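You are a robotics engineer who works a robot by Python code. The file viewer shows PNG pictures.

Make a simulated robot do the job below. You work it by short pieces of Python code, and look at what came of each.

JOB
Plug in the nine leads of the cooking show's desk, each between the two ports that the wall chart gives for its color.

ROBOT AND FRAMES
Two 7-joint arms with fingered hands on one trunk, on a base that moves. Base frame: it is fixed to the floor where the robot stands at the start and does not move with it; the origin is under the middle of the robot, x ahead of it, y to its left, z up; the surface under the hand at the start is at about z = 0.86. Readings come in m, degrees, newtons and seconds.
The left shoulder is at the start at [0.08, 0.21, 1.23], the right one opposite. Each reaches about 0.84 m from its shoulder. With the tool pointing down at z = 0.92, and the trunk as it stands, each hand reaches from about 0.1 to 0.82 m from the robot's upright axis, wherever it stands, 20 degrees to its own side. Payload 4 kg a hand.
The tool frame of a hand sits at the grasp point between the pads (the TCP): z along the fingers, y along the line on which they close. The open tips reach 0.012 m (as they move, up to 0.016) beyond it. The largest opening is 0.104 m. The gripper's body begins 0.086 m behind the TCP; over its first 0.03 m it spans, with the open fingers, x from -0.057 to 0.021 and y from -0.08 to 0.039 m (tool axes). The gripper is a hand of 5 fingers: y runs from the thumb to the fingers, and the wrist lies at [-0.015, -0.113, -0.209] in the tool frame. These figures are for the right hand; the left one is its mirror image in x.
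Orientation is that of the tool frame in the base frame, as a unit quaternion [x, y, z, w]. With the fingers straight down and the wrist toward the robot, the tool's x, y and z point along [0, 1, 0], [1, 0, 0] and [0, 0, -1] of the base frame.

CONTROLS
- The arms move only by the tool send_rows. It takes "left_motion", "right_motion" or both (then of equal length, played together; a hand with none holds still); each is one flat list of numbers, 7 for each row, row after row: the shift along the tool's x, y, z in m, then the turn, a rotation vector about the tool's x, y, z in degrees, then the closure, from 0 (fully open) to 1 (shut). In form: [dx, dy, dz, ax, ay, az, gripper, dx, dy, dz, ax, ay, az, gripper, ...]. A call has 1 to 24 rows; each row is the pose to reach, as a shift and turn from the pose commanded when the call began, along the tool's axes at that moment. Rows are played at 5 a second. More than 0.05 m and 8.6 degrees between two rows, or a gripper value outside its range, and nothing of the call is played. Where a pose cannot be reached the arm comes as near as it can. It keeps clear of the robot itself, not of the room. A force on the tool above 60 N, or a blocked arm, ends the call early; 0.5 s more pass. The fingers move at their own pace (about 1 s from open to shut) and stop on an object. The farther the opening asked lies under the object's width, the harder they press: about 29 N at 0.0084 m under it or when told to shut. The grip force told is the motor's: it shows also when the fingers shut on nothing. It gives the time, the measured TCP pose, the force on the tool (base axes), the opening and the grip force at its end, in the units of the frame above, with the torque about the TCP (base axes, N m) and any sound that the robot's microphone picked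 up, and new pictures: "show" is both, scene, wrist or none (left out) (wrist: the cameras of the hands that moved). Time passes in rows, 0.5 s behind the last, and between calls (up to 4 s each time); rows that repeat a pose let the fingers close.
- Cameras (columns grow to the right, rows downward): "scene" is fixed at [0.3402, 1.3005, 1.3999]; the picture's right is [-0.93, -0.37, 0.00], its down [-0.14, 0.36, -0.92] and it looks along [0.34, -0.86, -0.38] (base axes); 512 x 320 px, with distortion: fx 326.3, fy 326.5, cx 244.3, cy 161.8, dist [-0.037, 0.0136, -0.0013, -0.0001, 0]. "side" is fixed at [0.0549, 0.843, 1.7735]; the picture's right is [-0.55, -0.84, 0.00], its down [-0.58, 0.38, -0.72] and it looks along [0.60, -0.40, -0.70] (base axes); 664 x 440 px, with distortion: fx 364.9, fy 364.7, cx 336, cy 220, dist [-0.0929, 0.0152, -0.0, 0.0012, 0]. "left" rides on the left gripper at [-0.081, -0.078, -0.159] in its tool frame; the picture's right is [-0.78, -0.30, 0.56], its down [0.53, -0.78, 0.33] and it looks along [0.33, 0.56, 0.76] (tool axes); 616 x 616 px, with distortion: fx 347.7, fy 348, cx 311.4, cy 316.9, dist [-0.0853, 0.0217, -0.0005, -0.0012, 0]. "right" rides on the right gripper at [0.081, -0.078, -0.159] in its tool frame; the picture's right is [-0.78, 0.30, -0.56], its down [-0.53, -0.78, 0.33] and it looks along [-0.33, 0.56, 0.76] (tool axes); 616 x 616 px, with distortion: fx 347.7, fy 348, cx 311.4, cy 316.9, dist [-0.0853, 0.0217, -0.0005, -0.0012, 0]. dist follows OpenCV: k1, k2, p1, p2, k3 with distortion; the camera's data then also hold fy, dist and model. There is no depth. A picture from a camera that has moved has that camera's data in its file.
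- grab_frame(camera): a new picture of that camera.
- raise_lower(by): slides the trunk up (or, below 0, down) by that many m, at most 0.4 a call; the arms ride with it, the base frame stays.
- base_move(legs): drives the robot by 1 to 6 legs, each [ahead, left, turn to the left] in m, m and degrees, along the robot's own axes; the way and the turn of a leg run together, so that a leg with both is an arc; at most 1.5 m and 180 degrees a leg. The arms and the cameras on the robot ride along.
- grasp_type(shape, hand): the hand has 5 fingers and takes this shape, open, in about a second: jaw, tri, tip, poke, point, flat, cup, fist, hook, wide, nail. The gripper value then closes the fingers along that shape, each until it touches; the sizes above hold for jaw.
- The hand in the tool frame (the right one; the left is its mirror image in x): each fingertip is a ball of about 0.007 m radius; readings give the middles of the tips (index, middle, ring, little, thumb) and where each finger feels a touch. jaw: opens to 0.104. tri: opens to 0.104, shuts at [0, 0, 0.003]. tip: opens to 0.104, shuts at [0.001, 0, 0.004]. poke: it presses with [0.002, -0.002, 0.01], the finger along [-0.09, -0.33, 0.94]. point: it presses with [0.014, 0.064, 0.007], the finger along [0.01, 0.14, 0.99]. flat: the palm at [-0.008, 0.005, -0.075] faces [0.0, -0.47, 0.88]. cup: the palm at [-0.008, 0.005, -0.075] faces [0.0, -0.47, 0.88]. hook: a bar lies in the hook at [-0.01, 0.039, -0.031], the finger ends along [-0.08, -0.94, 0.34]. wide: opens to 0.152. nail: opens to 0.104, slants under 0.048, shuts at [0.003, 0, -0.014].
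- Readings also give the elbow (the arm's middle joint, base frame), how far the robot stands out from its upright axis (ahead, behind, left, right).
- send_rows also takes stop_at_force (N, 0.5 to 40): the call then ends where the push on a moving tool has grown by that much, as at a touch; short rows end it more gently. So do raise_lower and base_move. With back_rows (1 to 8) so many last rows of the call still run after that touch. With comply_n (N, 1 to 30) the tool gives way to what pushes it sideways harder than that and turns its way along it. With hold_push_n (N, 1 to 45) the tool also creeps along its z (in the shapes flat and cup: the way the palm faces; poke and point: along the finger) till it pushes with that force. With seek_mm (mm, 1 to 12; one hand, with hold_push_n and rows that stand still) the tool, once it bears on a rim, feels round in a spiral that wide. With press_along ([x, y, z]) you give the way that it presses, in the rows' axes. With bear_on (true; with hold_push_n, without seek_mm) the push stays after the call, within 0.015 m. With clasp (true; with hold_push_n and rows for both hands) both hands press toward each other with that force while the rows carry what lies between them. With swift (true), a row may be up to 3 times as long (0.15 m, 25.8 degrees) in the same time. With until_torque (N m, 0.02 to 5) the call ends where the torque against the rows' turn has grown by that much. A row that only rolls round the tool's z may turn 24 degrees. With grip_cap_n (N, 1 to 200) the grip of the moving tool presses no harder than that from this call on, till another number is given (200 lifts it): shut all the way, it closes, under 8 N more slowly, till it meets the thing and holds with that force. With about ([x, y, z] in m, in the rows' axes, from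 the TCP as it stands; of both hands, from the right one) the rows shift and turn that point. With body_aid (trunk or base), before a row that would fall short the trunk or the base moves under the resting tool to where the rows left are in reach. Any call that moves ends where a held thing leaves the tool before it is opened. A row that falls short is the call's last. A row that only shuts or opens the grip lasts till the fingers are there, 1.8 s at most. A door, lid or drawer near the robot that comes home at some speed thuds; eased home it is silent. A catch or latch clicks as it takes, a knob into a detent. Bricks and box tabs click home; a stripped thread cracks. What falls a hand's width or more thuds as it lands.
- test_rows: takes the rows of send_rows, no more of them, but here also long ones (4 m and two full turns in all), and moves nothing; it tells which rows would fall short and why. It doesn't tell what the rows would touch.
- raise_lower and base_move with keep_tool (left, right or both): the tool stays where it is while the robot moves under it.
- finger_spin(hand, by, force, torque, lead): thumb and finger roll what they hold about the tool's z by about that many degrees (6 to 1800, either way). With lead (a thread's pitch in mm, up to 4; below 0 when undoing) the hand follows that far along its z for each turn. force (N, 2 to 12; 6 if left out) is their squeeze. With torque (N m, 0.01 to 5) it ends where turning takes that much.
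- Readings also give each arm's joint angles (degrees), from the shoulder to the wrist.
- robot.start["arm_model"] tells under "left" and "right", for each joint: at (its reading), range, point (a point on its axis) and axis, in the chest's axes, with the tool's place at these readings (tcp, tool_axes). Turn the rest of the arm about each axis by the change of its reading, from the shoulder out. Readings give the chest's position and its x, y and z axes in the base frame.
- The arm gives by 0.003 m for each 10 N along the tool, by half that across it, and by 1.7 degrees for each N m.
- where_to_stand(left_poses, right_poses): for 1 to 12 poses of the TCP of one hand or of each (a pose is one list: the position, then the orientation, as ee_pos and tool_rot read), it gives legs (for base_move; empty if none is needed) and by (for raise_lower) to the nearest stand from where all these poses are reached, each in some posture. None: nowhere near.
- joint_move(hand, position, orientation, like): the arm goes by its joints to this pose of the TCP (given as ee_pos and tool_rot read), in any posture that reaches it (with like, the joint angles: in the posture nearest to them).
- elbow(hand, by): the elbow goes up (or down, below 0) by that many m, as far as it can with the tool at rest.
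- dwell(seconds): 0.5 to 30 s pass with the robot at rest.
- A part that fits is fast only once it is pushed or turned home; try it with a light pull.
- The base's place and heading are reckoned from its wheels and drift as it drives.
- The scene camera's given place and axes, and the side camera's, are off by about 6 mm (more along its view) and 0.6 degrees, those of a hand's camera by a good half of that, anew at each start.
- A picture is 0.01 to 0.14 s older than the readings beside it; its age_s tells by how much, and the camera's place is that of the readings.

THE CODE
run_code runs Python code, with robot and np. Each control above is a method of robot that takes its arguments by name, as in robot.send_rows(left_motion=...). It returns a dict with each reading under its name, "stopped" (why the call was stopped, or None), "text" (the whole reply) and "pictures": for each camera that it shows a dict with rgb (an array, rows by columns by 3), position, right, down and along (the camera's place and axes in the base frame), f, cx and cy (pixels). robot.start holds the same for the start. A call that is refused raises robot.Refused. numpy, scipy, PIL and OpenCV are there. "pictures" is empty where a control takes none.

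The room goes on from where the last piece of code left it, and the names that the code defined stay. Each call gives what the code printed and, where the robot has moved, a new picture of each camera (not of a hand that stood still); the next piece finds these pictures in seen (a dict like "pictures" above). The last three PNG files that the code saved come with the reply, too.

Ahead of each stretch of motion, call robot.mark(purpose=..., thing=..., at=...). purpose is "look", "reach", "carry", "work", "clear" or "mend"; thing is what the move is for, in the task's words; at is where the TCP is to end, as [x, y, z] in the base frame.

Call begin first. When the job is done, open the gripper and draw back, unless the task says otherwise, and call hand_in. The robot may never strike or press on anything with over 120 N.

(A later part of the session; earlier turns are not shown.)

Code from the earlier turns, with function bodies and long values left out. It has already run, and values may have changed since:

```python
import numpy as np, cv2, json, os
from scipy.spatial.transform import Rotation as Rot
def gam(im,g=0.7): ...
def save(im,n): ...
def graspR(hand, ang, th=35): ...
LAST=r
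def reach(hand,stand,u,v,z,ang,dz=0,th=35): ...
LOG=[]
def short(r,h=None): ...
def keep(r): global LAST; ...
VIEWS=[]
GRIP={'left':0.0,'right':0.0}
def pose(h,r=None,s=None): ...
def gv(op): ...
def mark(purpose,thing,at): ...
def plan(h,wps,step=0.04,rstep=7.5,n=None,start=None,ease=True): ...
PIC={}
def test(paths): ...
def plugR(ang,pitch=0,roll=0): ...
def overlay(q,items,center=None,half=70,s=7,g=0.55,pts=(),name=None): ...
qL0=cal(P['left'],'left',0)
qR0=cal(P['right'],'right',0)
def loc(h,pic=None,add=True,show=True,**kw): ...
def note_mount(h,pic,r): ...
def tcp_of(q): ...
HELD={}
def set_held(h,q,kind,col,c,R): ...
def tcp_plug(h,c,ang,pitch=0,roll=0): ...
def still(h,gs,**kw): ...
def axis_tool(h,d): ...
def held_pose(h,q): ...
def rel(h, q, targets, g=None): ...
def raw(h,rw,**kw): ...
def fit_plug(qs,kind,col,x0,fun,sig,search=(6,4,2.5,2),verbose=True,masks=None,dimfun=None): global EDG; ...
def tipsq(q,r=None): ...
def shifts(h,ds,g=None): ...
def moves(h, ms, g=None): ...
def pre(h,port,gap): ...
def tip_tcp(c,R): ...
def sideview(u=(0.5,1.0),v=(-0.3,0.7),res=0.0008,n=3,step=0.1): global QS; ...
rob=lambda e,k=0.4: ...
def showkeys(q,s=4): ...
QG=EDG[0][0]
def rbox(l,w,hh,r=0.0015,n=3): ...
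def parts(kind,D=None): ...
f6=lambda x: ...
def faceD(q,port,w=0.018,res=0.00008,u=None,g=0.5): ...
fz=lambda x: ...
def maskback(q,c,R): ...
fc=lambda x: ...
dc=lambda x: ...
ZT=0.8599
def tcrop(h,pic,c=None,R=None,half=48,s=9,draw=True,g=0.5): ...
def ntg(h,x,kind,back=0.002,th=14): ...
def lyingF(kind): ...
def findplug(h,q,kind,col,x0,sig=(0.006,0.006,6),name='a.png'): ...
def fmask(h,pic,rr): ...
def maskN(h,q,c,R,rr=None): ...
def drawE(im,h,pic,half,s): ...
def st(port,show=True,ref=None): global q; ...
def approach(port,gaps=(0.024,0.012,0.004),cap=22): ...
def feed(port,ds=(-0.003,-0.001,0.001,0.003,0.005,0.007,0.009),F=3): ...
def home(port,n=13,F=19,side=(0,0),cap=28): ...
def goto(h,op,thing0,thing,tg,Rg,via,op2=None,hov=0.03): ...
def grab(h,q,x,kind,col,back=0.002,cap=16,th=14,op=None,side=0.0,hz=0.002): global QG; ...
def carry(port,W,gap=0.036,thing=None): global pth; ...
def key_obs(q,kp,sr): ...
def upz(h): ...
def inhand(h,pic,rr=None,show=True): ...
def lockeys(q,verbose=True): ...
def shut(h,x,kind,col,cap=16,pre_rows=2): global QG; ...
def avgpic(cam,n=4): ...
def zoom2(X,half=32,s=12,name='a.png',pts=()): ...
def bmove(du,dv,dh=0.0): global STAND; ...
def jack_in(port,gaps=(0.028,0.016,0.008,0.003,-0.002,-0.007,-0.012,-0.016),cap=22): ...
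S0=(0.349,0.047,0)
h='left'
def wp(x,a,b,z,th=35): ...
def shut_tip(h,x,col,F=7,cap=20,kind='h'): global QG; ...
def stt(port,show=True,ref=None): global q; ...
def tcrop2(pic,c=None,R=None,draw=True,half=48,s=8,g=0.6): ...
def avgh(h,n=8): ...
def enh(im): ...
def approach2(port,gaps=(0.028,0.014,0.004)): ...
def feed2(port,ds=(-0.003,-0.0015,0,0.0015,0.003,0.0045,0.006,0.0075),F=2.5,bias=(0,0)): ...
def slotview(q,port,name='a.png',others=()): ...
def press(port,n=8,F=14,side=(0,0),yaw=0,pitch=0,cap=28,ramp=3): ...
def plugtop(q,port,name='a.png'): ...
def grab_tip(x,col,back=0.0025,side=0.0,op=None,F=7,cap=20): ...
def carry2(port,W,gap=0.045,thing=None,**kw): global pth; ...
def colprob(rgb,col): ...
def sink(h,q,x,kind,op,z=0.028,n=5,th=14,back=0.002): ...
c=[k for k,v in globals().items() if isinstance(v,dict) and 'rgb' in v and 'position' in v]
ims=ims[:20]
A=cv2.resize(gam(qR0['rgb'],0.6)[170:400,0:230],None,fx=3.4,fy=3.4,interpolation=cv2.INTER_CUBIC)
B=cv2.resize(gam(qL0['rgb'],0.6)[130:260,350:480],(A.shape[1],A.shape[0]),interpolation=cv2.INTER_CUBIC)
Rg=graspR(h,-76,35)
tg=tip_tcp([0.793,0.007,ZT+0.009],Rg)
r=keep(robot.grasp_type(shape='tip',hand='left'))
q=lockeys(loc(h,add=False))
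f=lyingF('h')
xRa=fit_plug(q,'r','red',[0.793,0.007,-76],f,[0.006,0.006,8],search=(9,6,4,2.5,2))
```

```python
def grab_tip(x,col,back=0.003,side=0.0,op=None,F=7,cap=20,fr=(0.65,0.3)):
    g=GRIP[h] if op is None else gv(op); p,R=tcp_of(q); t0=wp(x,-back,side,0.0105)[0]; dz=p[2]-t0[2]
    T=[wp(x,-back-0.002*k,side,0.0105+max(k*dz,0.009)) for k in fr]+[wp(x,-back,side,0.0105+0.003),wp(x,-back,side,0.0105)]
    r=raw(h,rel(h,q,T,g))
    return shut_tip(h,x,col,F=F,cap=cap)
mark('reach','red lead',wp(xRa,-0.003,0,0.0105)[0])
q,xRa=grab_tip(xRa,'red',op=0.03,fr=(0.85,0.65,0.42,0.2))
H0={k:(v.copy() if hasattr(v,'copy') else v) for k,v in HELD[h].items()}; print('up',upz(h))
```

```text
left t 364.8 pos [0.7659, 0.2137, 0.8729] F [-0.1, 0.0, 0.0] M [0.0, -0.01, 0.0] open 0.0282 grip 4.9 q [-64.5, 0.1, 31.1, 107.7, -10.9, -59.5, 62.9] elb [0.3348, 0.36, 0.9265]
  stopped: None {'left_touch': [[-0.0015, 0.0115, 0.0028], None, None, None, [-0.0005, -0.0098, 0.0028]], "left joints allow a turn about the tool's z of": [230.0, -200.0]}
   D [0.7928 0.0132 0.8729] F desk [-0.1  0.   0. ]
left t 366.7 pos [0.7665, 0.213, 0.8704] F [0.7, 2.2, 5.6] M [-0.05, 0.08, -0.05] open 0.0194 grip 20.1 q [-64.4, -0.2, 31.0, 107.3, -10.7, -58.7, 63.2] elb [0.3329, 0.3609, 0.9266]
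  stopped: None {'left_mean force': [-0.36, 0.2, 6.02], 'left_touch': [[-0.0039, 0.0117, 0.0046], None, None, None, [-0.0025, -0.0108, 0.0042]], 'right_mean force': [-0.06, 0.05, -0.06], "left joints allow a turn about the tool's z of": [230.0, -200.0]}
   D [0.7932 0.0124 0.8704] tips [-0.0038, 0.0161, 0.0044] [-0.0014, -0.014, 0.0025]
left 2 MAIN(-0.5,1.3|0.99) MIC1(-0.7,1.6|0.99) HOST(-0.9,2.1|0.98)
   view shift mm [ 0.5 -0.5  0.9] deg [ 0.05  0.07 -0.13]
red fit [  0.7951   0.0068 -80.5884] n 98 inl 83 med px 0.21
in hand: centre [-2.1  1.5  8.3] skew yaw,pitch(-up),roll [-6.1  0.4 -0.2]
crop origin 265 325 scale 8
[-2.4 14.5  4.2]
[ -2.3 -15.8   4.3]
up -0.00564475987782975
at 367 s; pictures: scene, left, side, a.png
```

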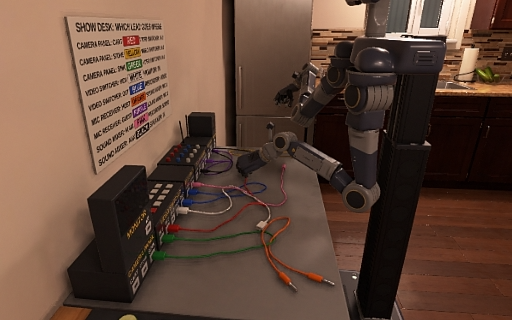

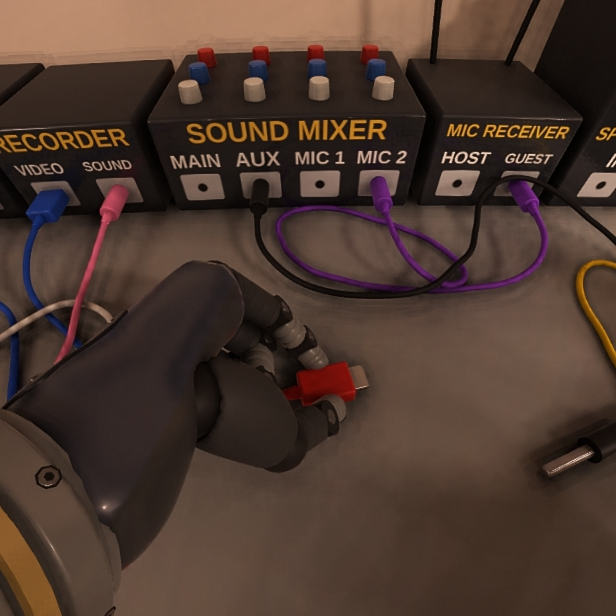

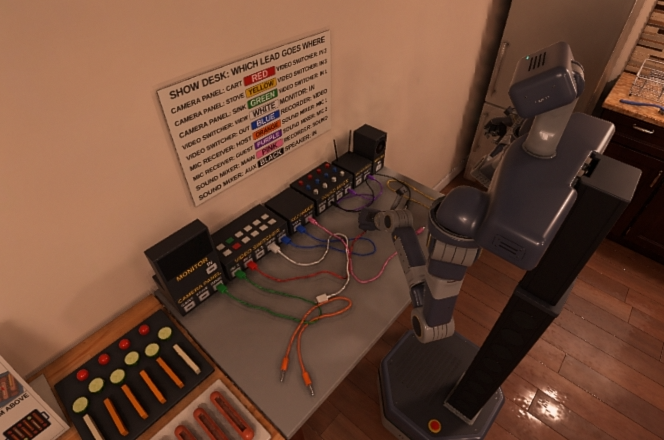

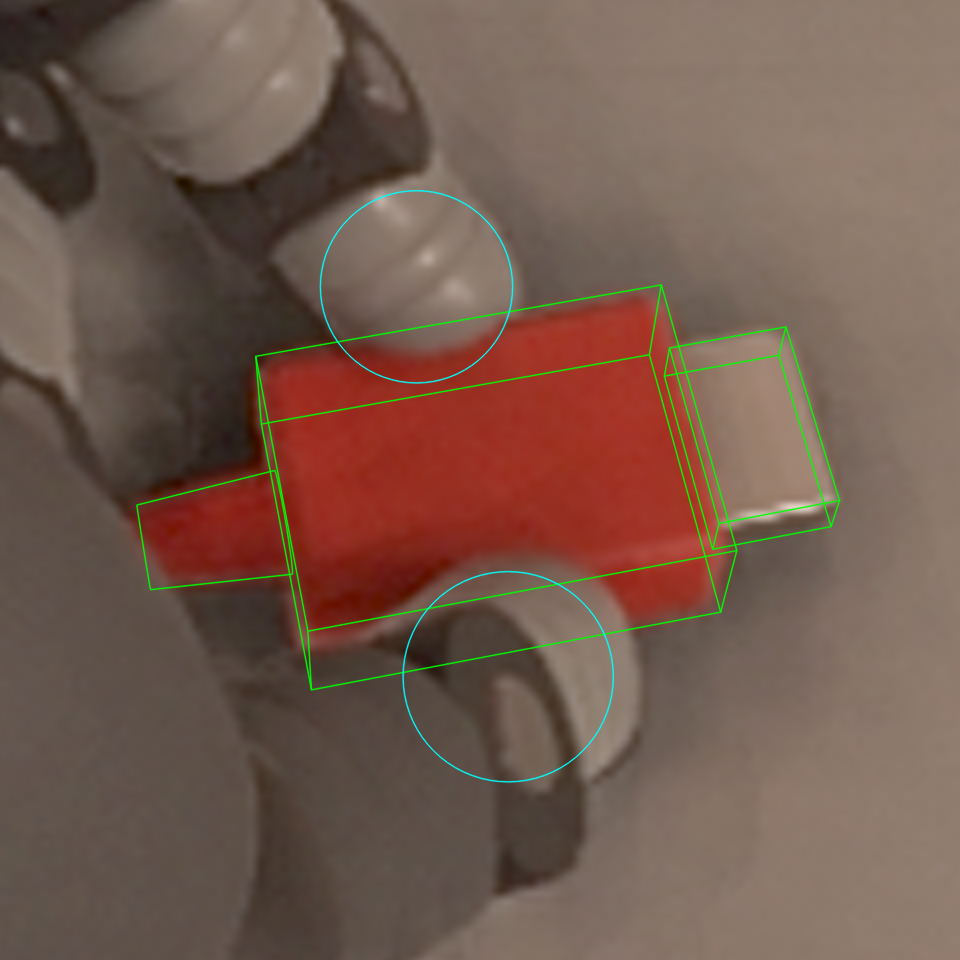

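```python
for L in LOG[-5:]: print(L.get('time'),L.get('left_opening'),L.get('left_grip_force'),L.get('left_fingertips'),L.get('left_touch'),L.get('left_shape'))
print(LAST['text'][:1500])
```

```text
None 0.0212 0.0 [[-0.0033, 0.0171, -0.0139], [0.0092, -0.0038, -0.0471], [0.0249, -0.0067, -0.0562], [0.0362, -0.0074, -0.0619], [-0.0039, -0.0178, -0.0141]] None nail
None 0.0296 0.0 [[-0.0021, 0.0227, -0.0144], [0.0092, -0.0038, -0.0471], [0.0249, -0.0067, -0.0562], [0.0362, -0.0074, -0.0619], [-0.0016, -0.0237, -0.0148]] None nail
None 0.0915 0.2 [[-0.0005, 0.0569, 0.0032], [0.0092, -0.0038, -0.0471], [0.0249, -0.0067, -0.0562], [0.0362, -0.0074, -0.0619], [-0.0014, -0.0573, 0.0022]] None tip
None 0.0282 4.9 [[-0.001, 0.0167, 0.0033], [0.0095, -0.0039, -0.0488], [0.0253, -0.0069, -0.0567], [0.0356, -0.008, -0.0631], [-0.0015, -0.0167, 0.0019]] [[-0.0015, 0.0115, 0.0028], None, None, None, [-0.0005, -0.0098, 0.0028]] tip
None 0.0194 20.1 [[-0.0038, 0.0161, 0.0044], [0.0087, -0.002, -0.0583], [0.0255, -0.0045, -0.0653], [0.0369, -0.0063, -0.0711], [-0.0014, -0.014, 0.0025]] [[-0.0039, 0.0117, 0.0046], None, None, None, [-0.0025, -0.0108, 0.0042]] tip
t: 366.7
left_ee_pos: [0.7665, 0.213, 0.8704]
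left_tool_rot: [0.473, 0.827, -0.149, 0.264]
left_wrist_force: [0.7, 2.2, 5.6]
left_mean force: [-0.36, 0.2, 6.02]
left_moment: [-0.05, 0.08, -0.05]
left_opening: 0.0194
left_grip_force: 20.1
left_shape: tip
left_fingertips: [[-0.0038, 0.0161, 0.0044], [0.0087, -0.002, -0.0583], [0.0255, -0.0045, -0.0653], [0.0369, -0.0063, -0.0711], [-0.0014, -0.014, 0.0025]]
left_touch: [[-0.0039, 0.0117, 0.0046], -, -, -, [-0.0025, -0.0108, 0.0042]]
left_joint angles: [-64.4, -0.2, 31.0, 107.3, -10.7, -58.7, 63.2]
left_elbow: [0.3329, 0.3609, 0.9266]
right_ee_pos: [0.7812, -0.3897, 0.9853]
right_tool_rot: [0.786, 0.606, 0.096, -0.076]
right_wrist_force: [-0.3, -0.4, -0.2]
right_mean force: [-0.06, 0.05, -0.06]
right_moment: [0.02, 0.02, -0.03]
right_opening: 0.0243
right_grip_force: 0.0
right_shape: nail
right_fingertips: [[0.0011, 0.0198, -0.0135], [-0.0086, -0.0034, -0.0486], [-0.0247, -0.0066, -0.055], [-0.0356, -0.008, -0.063], [0.0012, -0.0196, -0.015]]
right_joint angles: [53.7, 48.4, 35.3, 83.1, 11.9, -111.1, -42.6]
right_elbow: [0.6285, -0.1769, 1.0123]
left joints allow a turn about the tool's z of: [230.0, -200.0]
trunk travel left (down, up): [-0.6, 0.24]
robot x, y, heading: [0.3289, 0.1326, 14.4]
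stands out: [0.485, 0.27, 0.295, 0.7]
chest position: [0.329, 0.1309, 1.2252]
chest axes: [[0.9691, 0.2467, -0.0012], [-0.2467, 0.9691, 0.001], [0.0014, -0.0007, 1.0]]
at 367 s; pictures: none, as the robot has not moved
```

```python
mark('mend','red lead',pose(h)[0])
g=gv(0.030)
r=raw(h,shifts(h,[[0,0,0.0005],[0,0,0.0015],[0,0,0.002]],g)); print(r['left_fingertips'],r.get('left_touch'))
q=lockeys(loc(h,add=False)); 
xRa=fit_plug(q,'r','red',xRa,f,[0.003,0.003,5],search=(4,2.5,2),masks=[fmask(h,q,LAST)])
overlay(q,[('h',)+f(xRa)],half=60,s=8,name='a.png',pts=tipsq(q))
for X,_ in tipsq(q): print((plugR(xRa[2]).T@(X-[xRa[0],xRa[1],ZT])*1e3).round(1))
print(Rot.from_matrix(tcp_of(q)[1]@graspR(h,0,35).T).as_euler('ZYX',degrees=True))
```

```text
left t 369.7 pos [0.7651, 0.2117, 0.8717] F [0.5, -0.6, 3.1] M [0.02, 0.01, 0.0] open 0.0285 grip 0.4 q [-64.4, -0.3, 30.8, 107.4, -10.9, -58.6, 63.5] elb [0.3324, 0.3628, 0.9263]
  stopped: None {'left_touch': [[0.0006, 0.013, 0.0036], None, None, None, [0.0001, -0.0113, 0.0038]], "left joints allow a turn about the tool's z of": [230.0, -200.0]}
   D [0.7915 0.0115 0.8717] F desk [ 0.3 -0.7  3.1]
[[-0.0011, 0.0174, 0.0025], [0.0085, -0.0039, -0.0527], [0.0243, -0.0063, -0.0601], [0.0362, -0.0086, -0.0664], [-0.0015, -0.0151, 0.0005]] [[0.0006, 0.013, 0.0036], None, None, None, [0.0001, -0.0113, 0.0038]]
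left 2 MAIN(-0.4,-1.0|0.98) MIC1(-0.6,-1.3|0.99) HOST(-0.7,-0.9|0.98)
   view shift mm [-0.8 -0.3 -0.3] deg [-0.03  0.02 -0.  ]
red fit [  0.7943   0.0055 -78.3059] n 104 inl 99 med px 0.17
crop origin 266 325 scale 8
[-5.4 16.   9.2]
[ -4.1 -16.5  10.9]
[-74.5317  -0.4277   0.2825]
at 370 s; pictures: scene, left, side, a.png
```

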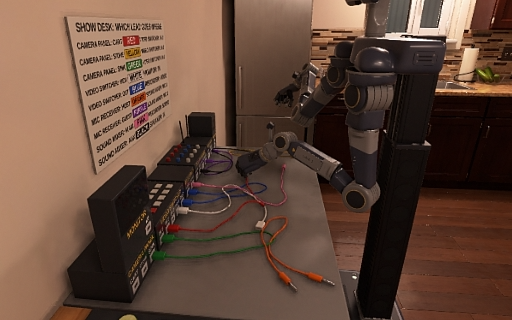

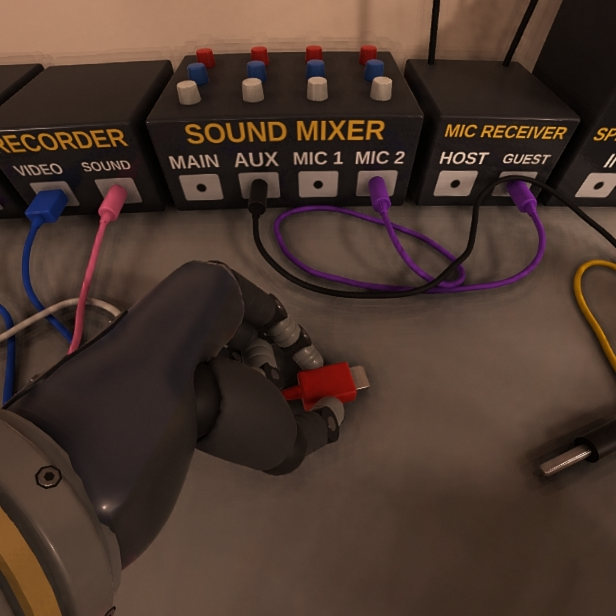

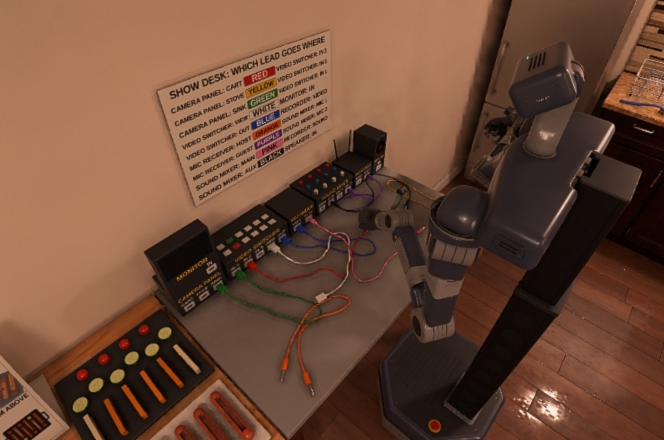

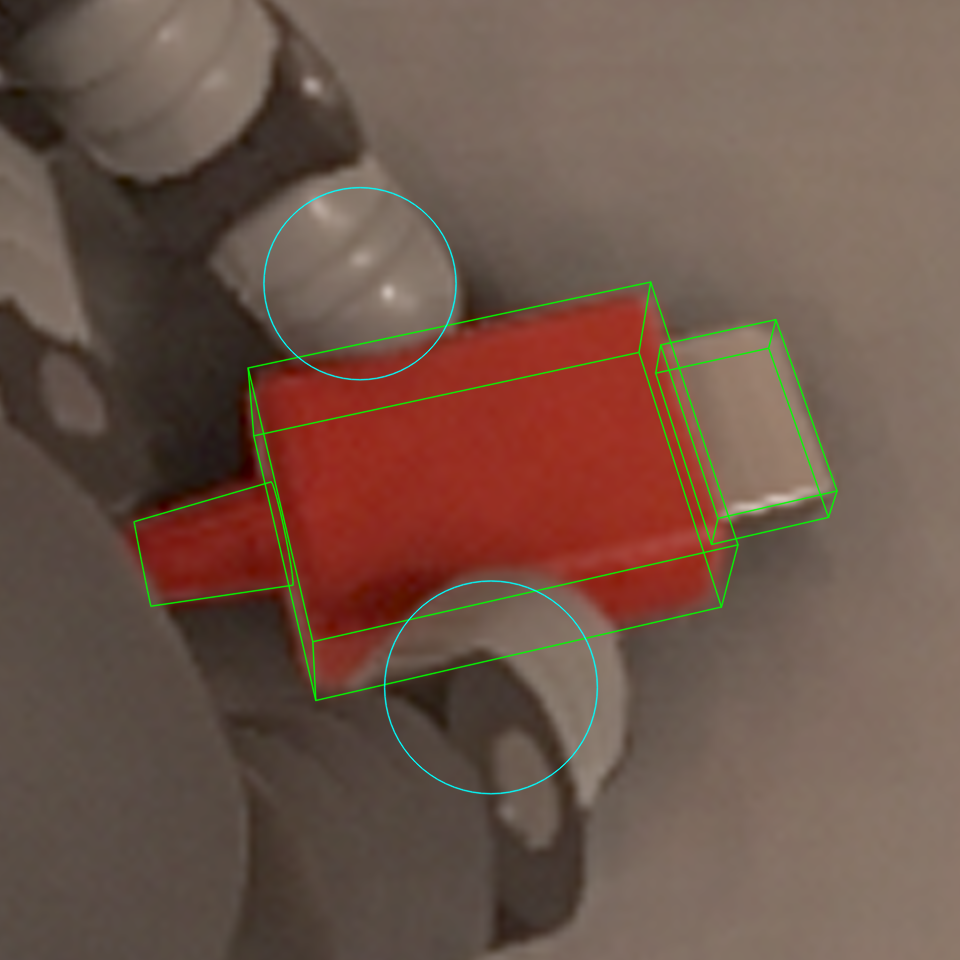

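```python
def shut_tip(h,x,col,F=7,cap=20,kind='h',pre=3):
    global QG
    g=GRIP[h]
    r=still(h,[g]*pre+[1,1,1],hold_push_n=F,press_along=axis_tool(h,[0,0,-1]),grip_cap_n=cap); note_mount(h,PIC[h],r); print(r[h+'_fingertips'])
    avgh(h,3); q=loc(h,add=False); q=lockeys(q); QG=q
    f=lyingF(kind); c,R=f(x)
    x2=fit_plug(q,'r',col,x,f,[0.002,0.002,3],search=(4,2.5,2),masks=[fmask(h,q,LAST)])
    c,R=f(x2); set_held(h,q,kind,col,c,R); overlay(q,[('h',c,R)],half=60,s=8,name='a.png',pts=tipsq(q))
    for X,_ in tipsq(q): print((R.T@(X-c)*1e3).round(1))
    print('up',upz(h))
    return q,x2
mark('reach','red lead',pose(h)[0])
q,xRa=shut_tip(h,xRa,'red',F=4,pre=0)
H0={k:(v.copy() if hasattr(v,'copy') else v) for k,v in HELD[h].items()}
```

```text
left t 370.7 pos [0.7648, 0.2119, 0.8718] F [-0.3, -0.8, 3.6] M [-0.01, 0.03, -0.02] open 0.0221 grip 19.5 q [-64.4, -0.3, 30.8, 107.4, -10.9, -58.7, 63.5] elb [0.3324, 0.3628, 0.9263]
  stopped: None {'left_mean force': [-0.61, -0.08, 3.71], 'left_touch': [[-0.0032, 0.0125, 0.0031], None, None, None, [-0.0015, -0.0088, 0.0028]], 'right_mean force': [-0.19, -0.1, -0.03], "left joints allow a turn about the tool's z of": [230.0, -200.0]}
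   D [0.7913 0.0118 0.8718] tips [-0.0033, 0.0173, 0.003] [-0.0024, -0.0125, 0.0015]
[[-0.0033, 0.0173, 0.003], [0.0085, -0.0016, -0.0582], [0.0256, -0.0044, -0.0648], [0.037, -0.006, -0.0696], [-0.0024, -0.0125, 0.0015]]
left 2 MAIN(-0.4,-0.9|0.99) MIC1(-0.6,-0.9|0.99) HOST(-0.7,-0.9|0.98)
   view shift mm [-0.8 -0.3 -0.2] deg [-0.03  0.02 -0.  ]
red fit [  0.7957   0.0043 -81.7155] n 103 inl 89 med px 0.27
in hand: centre [-3.7  2.2  9.5] skew yaw,pitch(-up),roll [-7.2  0.4 -0.3]
crop origin 268 322 scale 8
[-6.  14.4  5.1]
[ -3.8 -15.4   5.7]
up -0.005670903579908014
at 371 s; pictures: scene, left, side, a.png
```

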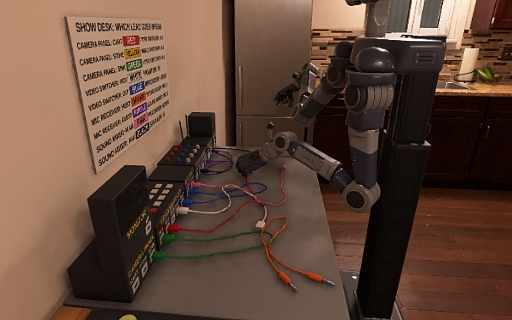

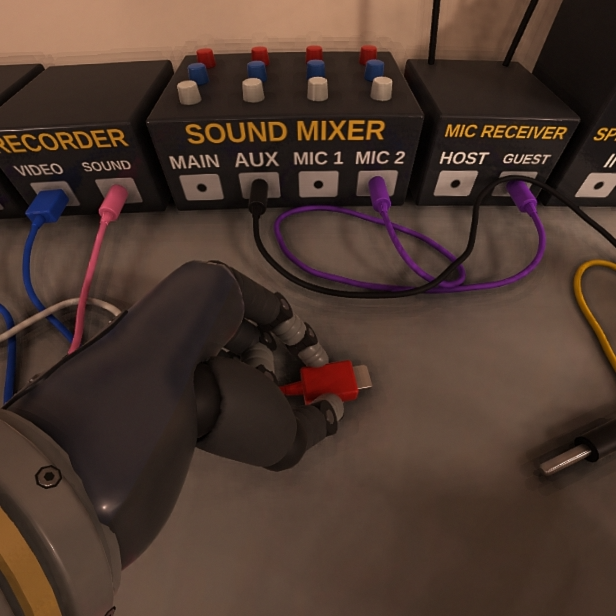

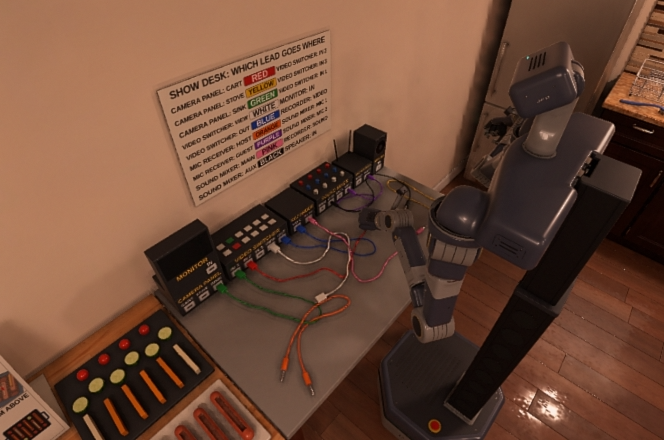

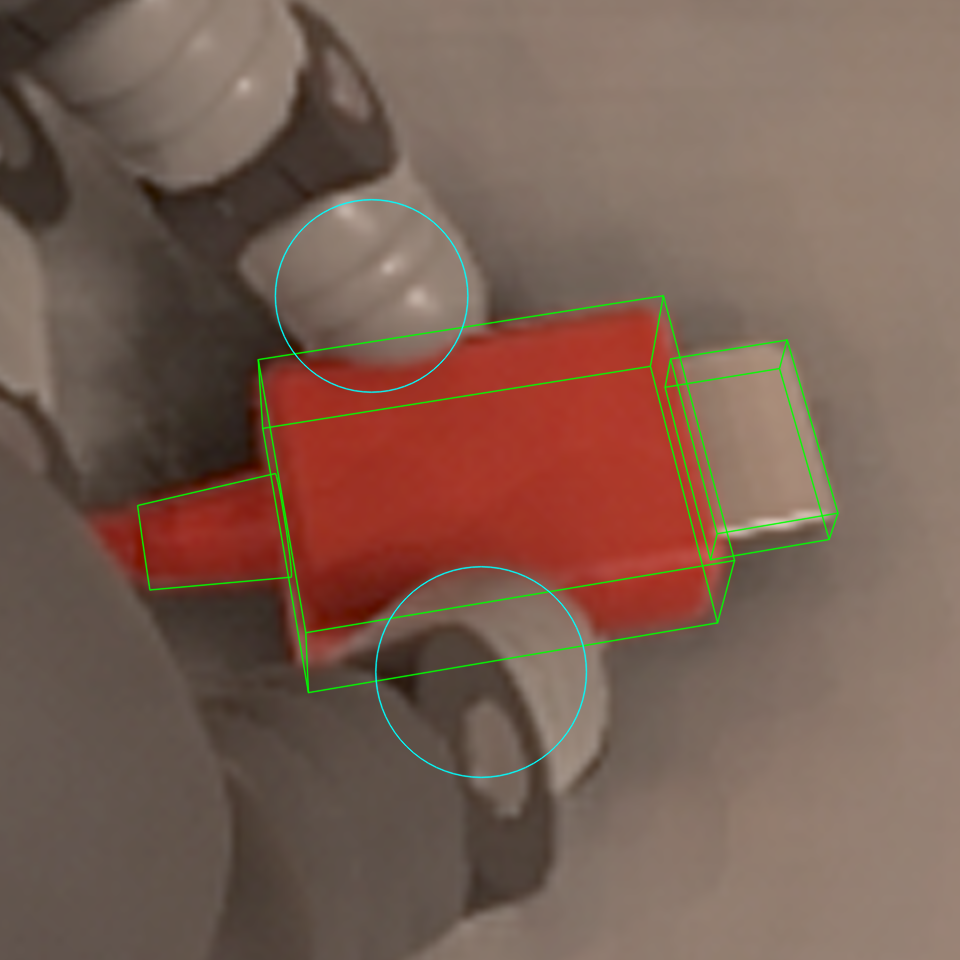

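```python
mark('mend','red lead',wp(xRa,-0.003,0,0.0115)[0])
g=gv(0.042); p,R=tcp_of(q); xx=xRa.copy(); xx[2]=-79
T=[(p,R),(p+[0,0,0.002],R),wp(xx,-0.004,0,0.0125),wp(xx,-0.003,0,0.012)]
r=raw(h,rel(h,q,T,g)); print(r['left_fingertips'],r.get('left_touch'))
q=lockeys(loc(h,add=False)); 
xRa=fit_plug(q,'r','red',xRa,f,[0.003,0.003,5],search=(4,2.5,2),masks=[fmask(h,q,LAST)])
overlay(q,[('h',)+f(xRa)],half=70,s=7,name='a.png',pts=tipsq(q))
for X,_ in tipsq(q): print((plugR(xRa[2]).T@(X-[xRa[0],xRa[1],ZT])*1e3).round(1))
```

```text
left t 372.9 pos [0.77, 0.2115, 0.8748] F [-1.0, -0.2, -0.5] M [0.0, -0.02, -0.05] open 0.0409 grip 0.0 q [-62.3, 1.6, 32.4, 106.8, -4.5, -59.1, 53.7] elb [0.3404, 0.3544, 0.9227]
  stopped: None {"left joints allow a turn about the tool's z of": [220.0, -200.0]}
   D [0.7962 0.0101 0.8748] F desk [-1.   0.1 -0.5]
[[0.001, 0.0294, 0.0035], [0.008, -0.0046, -0.0479], [0.0257, -0.0073, -0.0557], [0.0362, -0.0085, -0.0627], [0.0003, -0.0306, 0.0027]] None
left 2 MAIN(0.5,-0.5|0.98) MIC1(-0.3,-0.4|0.98) HOST(-0.9,0.1|0.98) SPK(-1.6,-0.0|0.99)
   view shift mm [-1.5 -0.   0.8] deg [-0.01  0.03 -0.05]
red fit [  0.7975   0.0042 -80.2653] n 134 inl 129 med px 0.19
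crop origin 254 318 scale 7
[-5.3 28.6 10.1]
[ -3.9 -31.4  11.2]
at 373 s; pictures: scene, left, side, a.png
```

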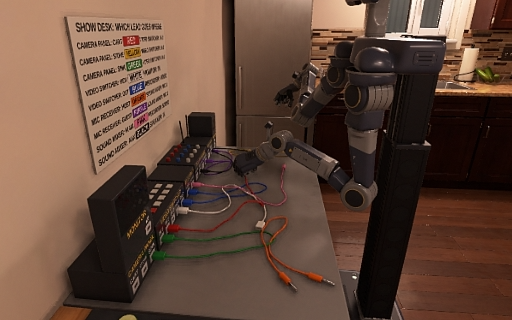

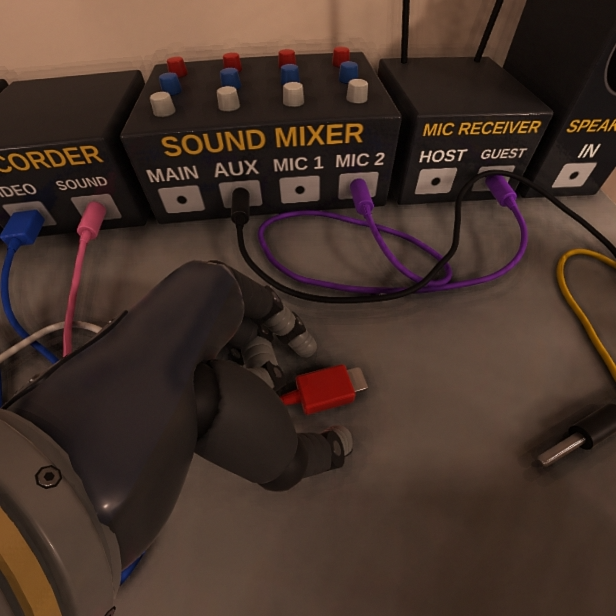

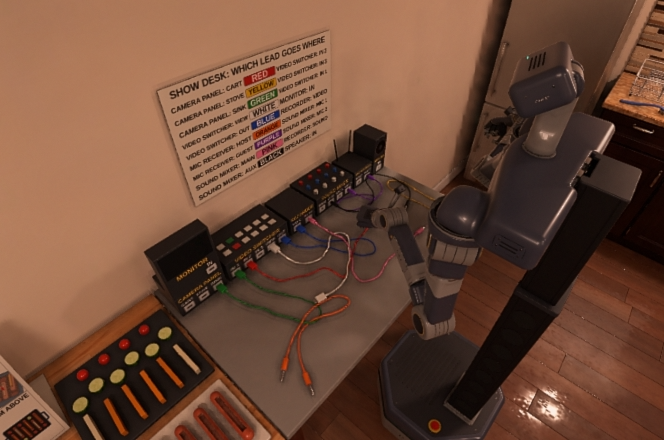

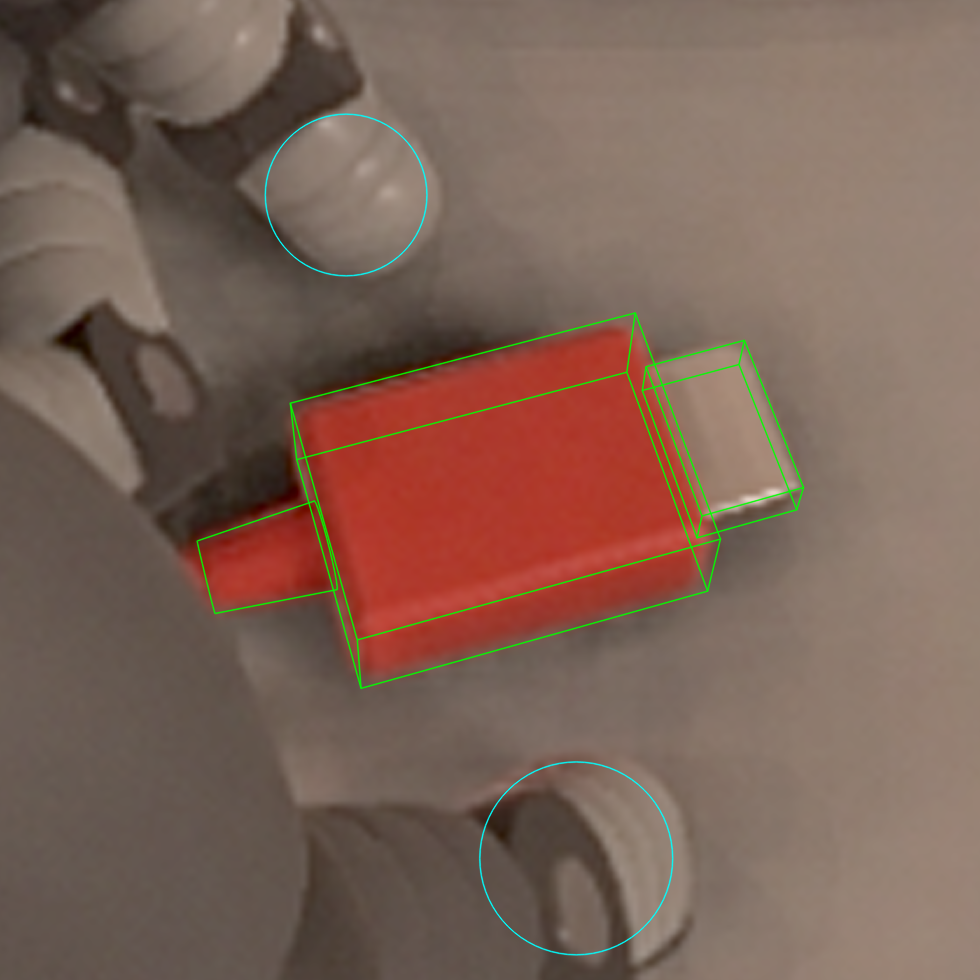

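```python
mark('reach','red lead',wp(xRa,-0.003,0,0.0095)[0])
d=plugR(xRa[2])[:,0]; n=plugR(xRa[2])[:,1]; s_=d*0.002+n*0.001
r=raw(h,moves(h,[(s_+[0,0,-0.0015],[0,0,-1.0])]))
q,xRa=shut_tip(h,xRa,'red',F=7,pre=2)
H0={k:(v.copy() if hasattr(v,'copy') else v) for k,v in HELD[h].items()}
```

```text
left t 373.5 pos [0.7715, 0.2098, 0.872] F [-0.3, 0.5, 1.9] M [-0.02, 0.06, -0.03] open 0.0412 grip 0.2 q [-61.8, 2.1, 32.7, 106.3, -3.3, -58.9, 51.8] elb [0.339, 0.3506, 0.9238]
  stopped: None {'left_touch': [None, None, None, None, [0.0062, -0.0324, 0.0117]], "left joints allow a turn about the tool's z of": [220.0, -200.0]}
   D [0.7972 0.008  0.872 ] F desk [-0.2  0.6  1.9]
left t 375.2 pos [0.7727, 0.2093, 0.8728] F [1.8, 0.5, 6.3] M [0.03, -0.05, -0.01] open 0.0174 grip 20.1 q [-61.7, 2.0, 32.6, 105.9, -3.2, -58.1, 51.8] elb [0.3405, 0.3517, 0.9237]
  stopped: None {'left_mean force': [0.03, 0.44, 5.94], 'left_touch': [[0.0019, 0.0123, 0.0076], None, None, None, [0.0011, -0.0149, 0.0059]], 'right_mean force': [0.12, 0.02, 0.04], "left joints allow a turn about the tool's z of": [220.0, -200.0]}
   D [0.7983 0.0072 0.8728] tips [-0.0014, 0.0142, 0.0039] [-0.0011, -0.0177, 0.0036]
[[-0.0014, 0.0142, 0.0039], [0.008, -0.0046, -0.0479], [0.025, -0.0067, -0.056], [0.0362, -0.0085, -0.0627], [-0.0011, -0.0177, 0.0036]]
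left 2 MAIN(1.4,0.3|0.99) MIC1(1.2,0.4|0.98) HOST(1.1,0.4|0.98) SPK(1.1,0.4|0.99)
   view shift mm [0.1 0.6 0.3] deg [ 0.01 -0.07 -0.03]
red fit [  0.7971   0.0043 -80.611 ] n 95 inl 93 med px 0.15
in hand: centre [ 1.4 -1.8  7.7] skew yaw,pitch(-up),roll [-0.6  0.1 -0.3]
crop origin 262 332 scale 8
[-0.1 16.   4.8]
[ -0.1 -15.9   4.7]
up -0.007119639553372009
at 375 s; pictures: scene, left, side, a.png
```

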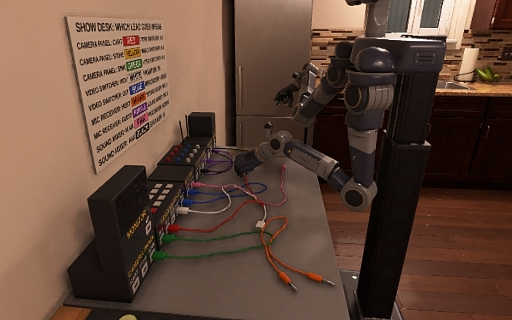

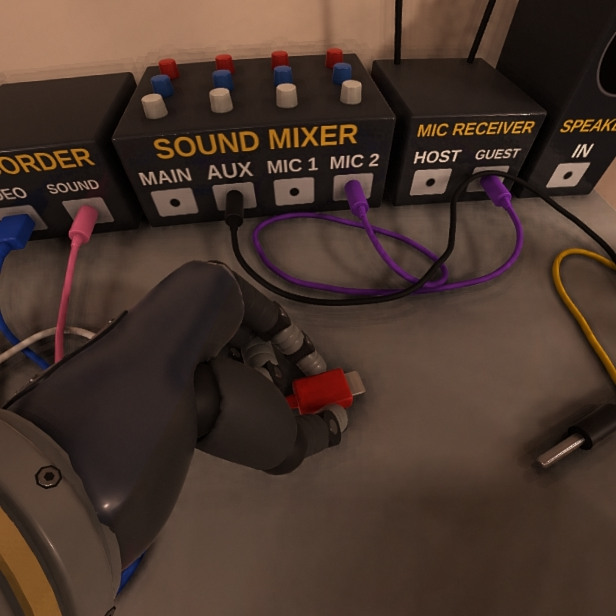

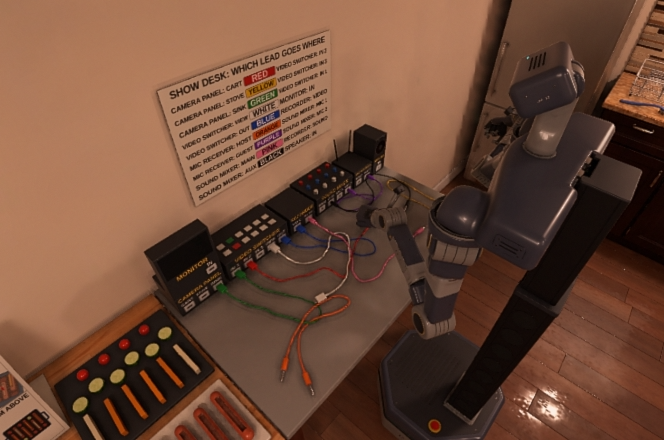

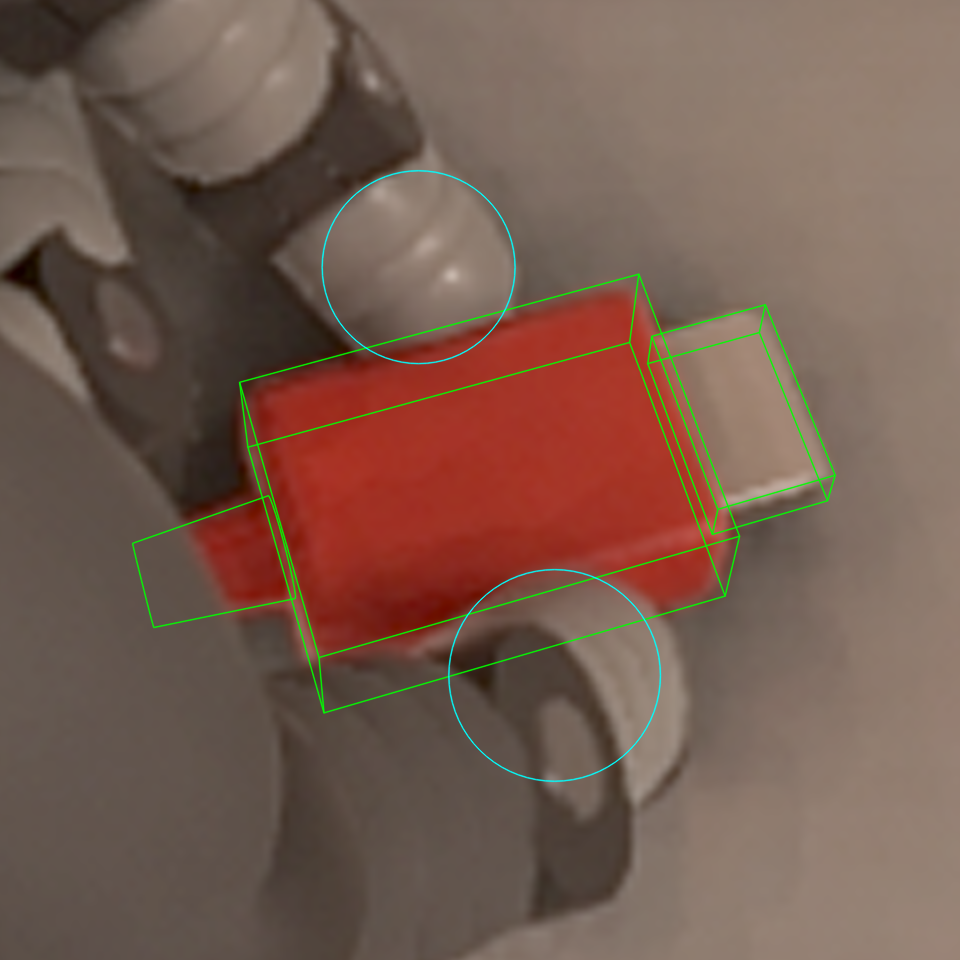

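```python
c,Rp=held_pose(h,q)
W=[(c+[0,0,0.010],-80),(c+[-0.008,0.015,0.04],-76),((0.75,0.15,0.95),-48),((0.745,0.33,0.96),-8),((0.77,0.52,0.95),12),((0.83,0.635,0.918),6)]
def trypath(port,W,gap=0.045):
    cp=pre(h,port,gap); pth=plan(h,[tcp_plug(h,np.array(w[0],float),*w[1:])+(1,) for w in W+[(cp+[-0.012,0,0.005],0),(cp,0)]]); print(len(pth)); return test({h:pth})
trypath('CART',W);
```

```text
22
every row is in reach
left fingertips at the last pose, as now bent (base frame): [[0.692, 0.879, 0.884], [0.661, 0.851, 0.921], [0.644, 0.843, 0.918], [0.632, 0.839, 0.917], [0.7, 0.848, 0.885]]
at 375 s; pictures: scene, side
```

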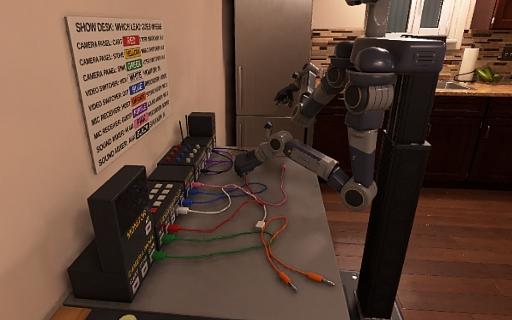

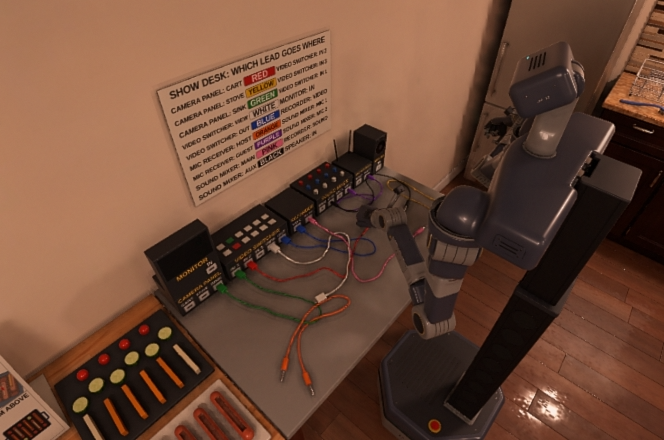

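```python
r=carry2('CART',W)
```

```text
left t 380.7 pos [0.6943, 0.8633, 0.8871] F [0.6, -0.4, 0.1] M [-0.03, -0.02, 0.0] open 0.0159 grip 9.1 q [12.3, 42.6, 52.9, 69.8, -26.1, -48.5, 39.7] elb [0.5359, 0.4279, 0.9941]
  stopped: None {'left_touch': [[-0.0012, 0.0084, 0.0045], None, None, None, [-0.0009, -0.0134, 0.0033]], "left joints allow a turn about the tool's z of": [130.0, -90.0]}
   D [0.8921 0.6592 0.8871] err mm [ 0.1 -0.2 -3.8] deg [ 0.1  0.5 -0. ] rows 22
left 2 CART(1.1,0.3|0.99) STOVE(1.1,0.5|0.99)
   view shift mm [-0.4  0.4 -0. ] deg [-0.   -0.02 -0.01]
  depth,v,z [-47.1  -0.9  -2.2] ypr [0.1 0.6 0.2] F,M (array([ 0.48, -0.54,  0.1 ]), array([-0.034, -0.012,  0.   ])) heard None tips [-0.001, 0.0127, 0.0037] [-0.0011, -0.0177, 0.0036]
at 382 s; pictures: scene, left, side, a.png, b.png
```

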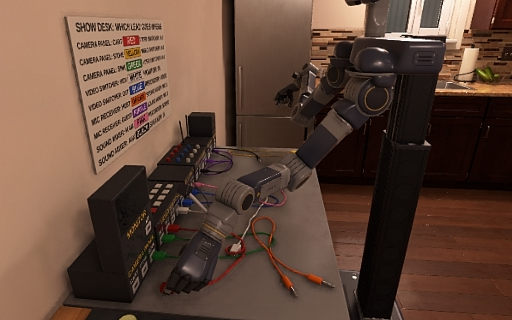

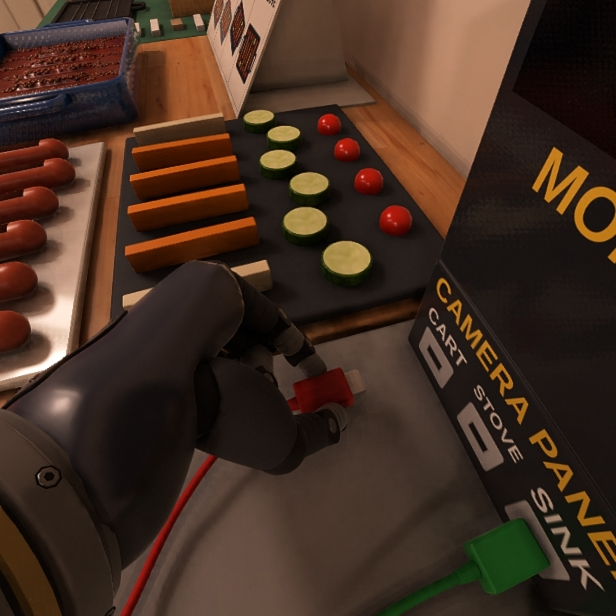

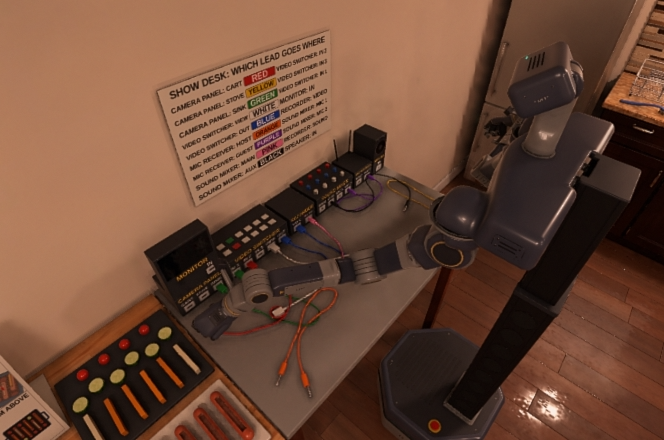

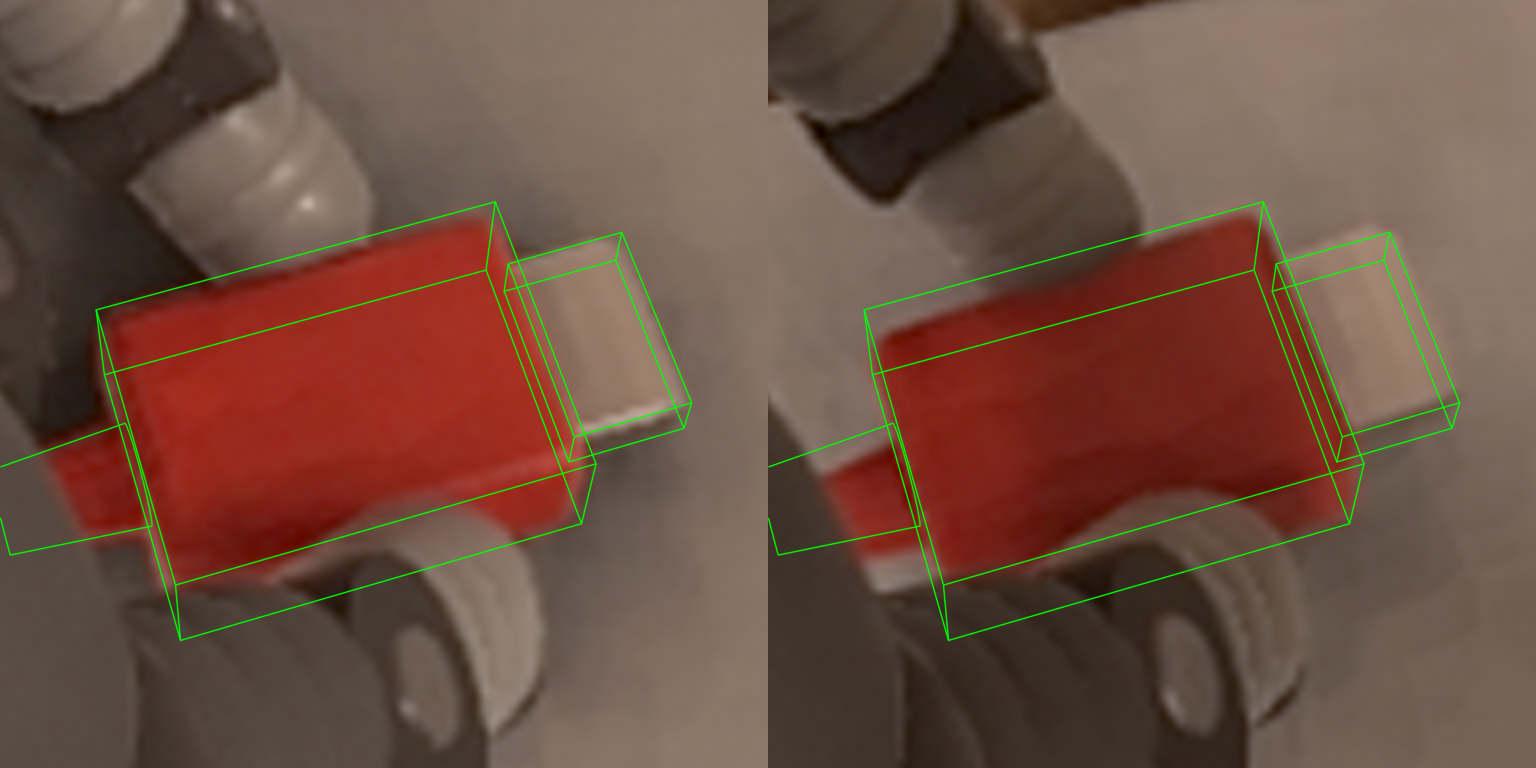

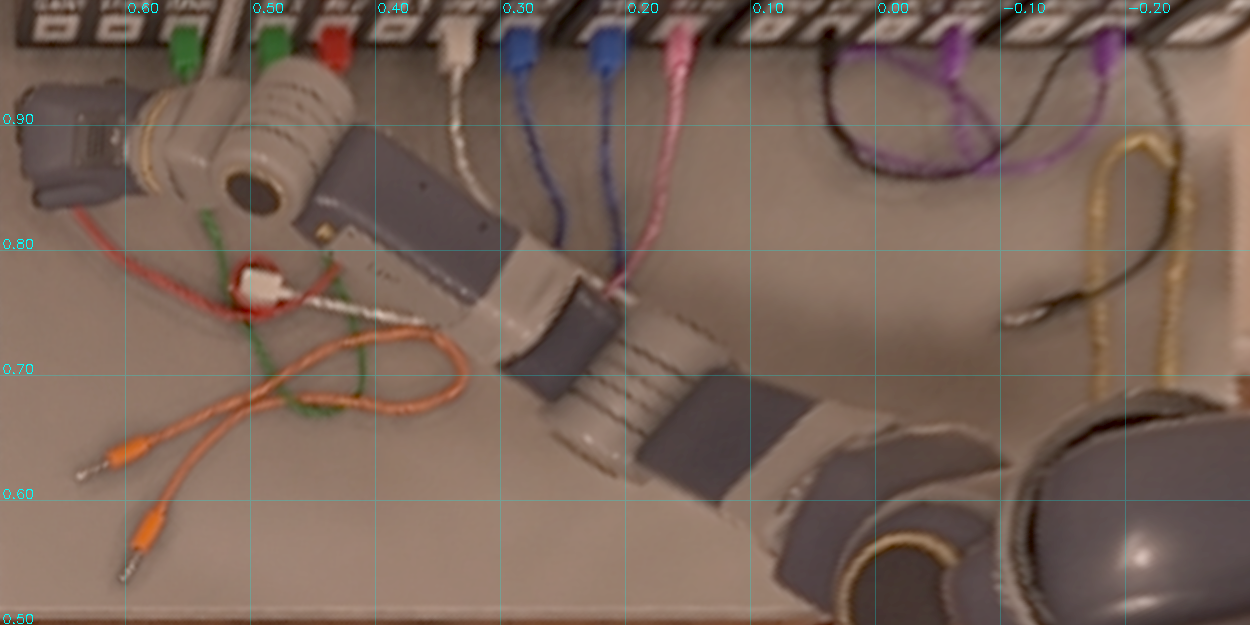

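```python
zoom2([0.77,0.49,0.87],half=30,s=13,name='a.png')
save(np.hstack([enh(tcrop2(QG,draw=False,half=44,s=9)),enh(tcrop2(PIC[h],draw=False,half=44,s=9))]),'b.png')
```

```text
at 387 s; pictures: a.png, b.png
```

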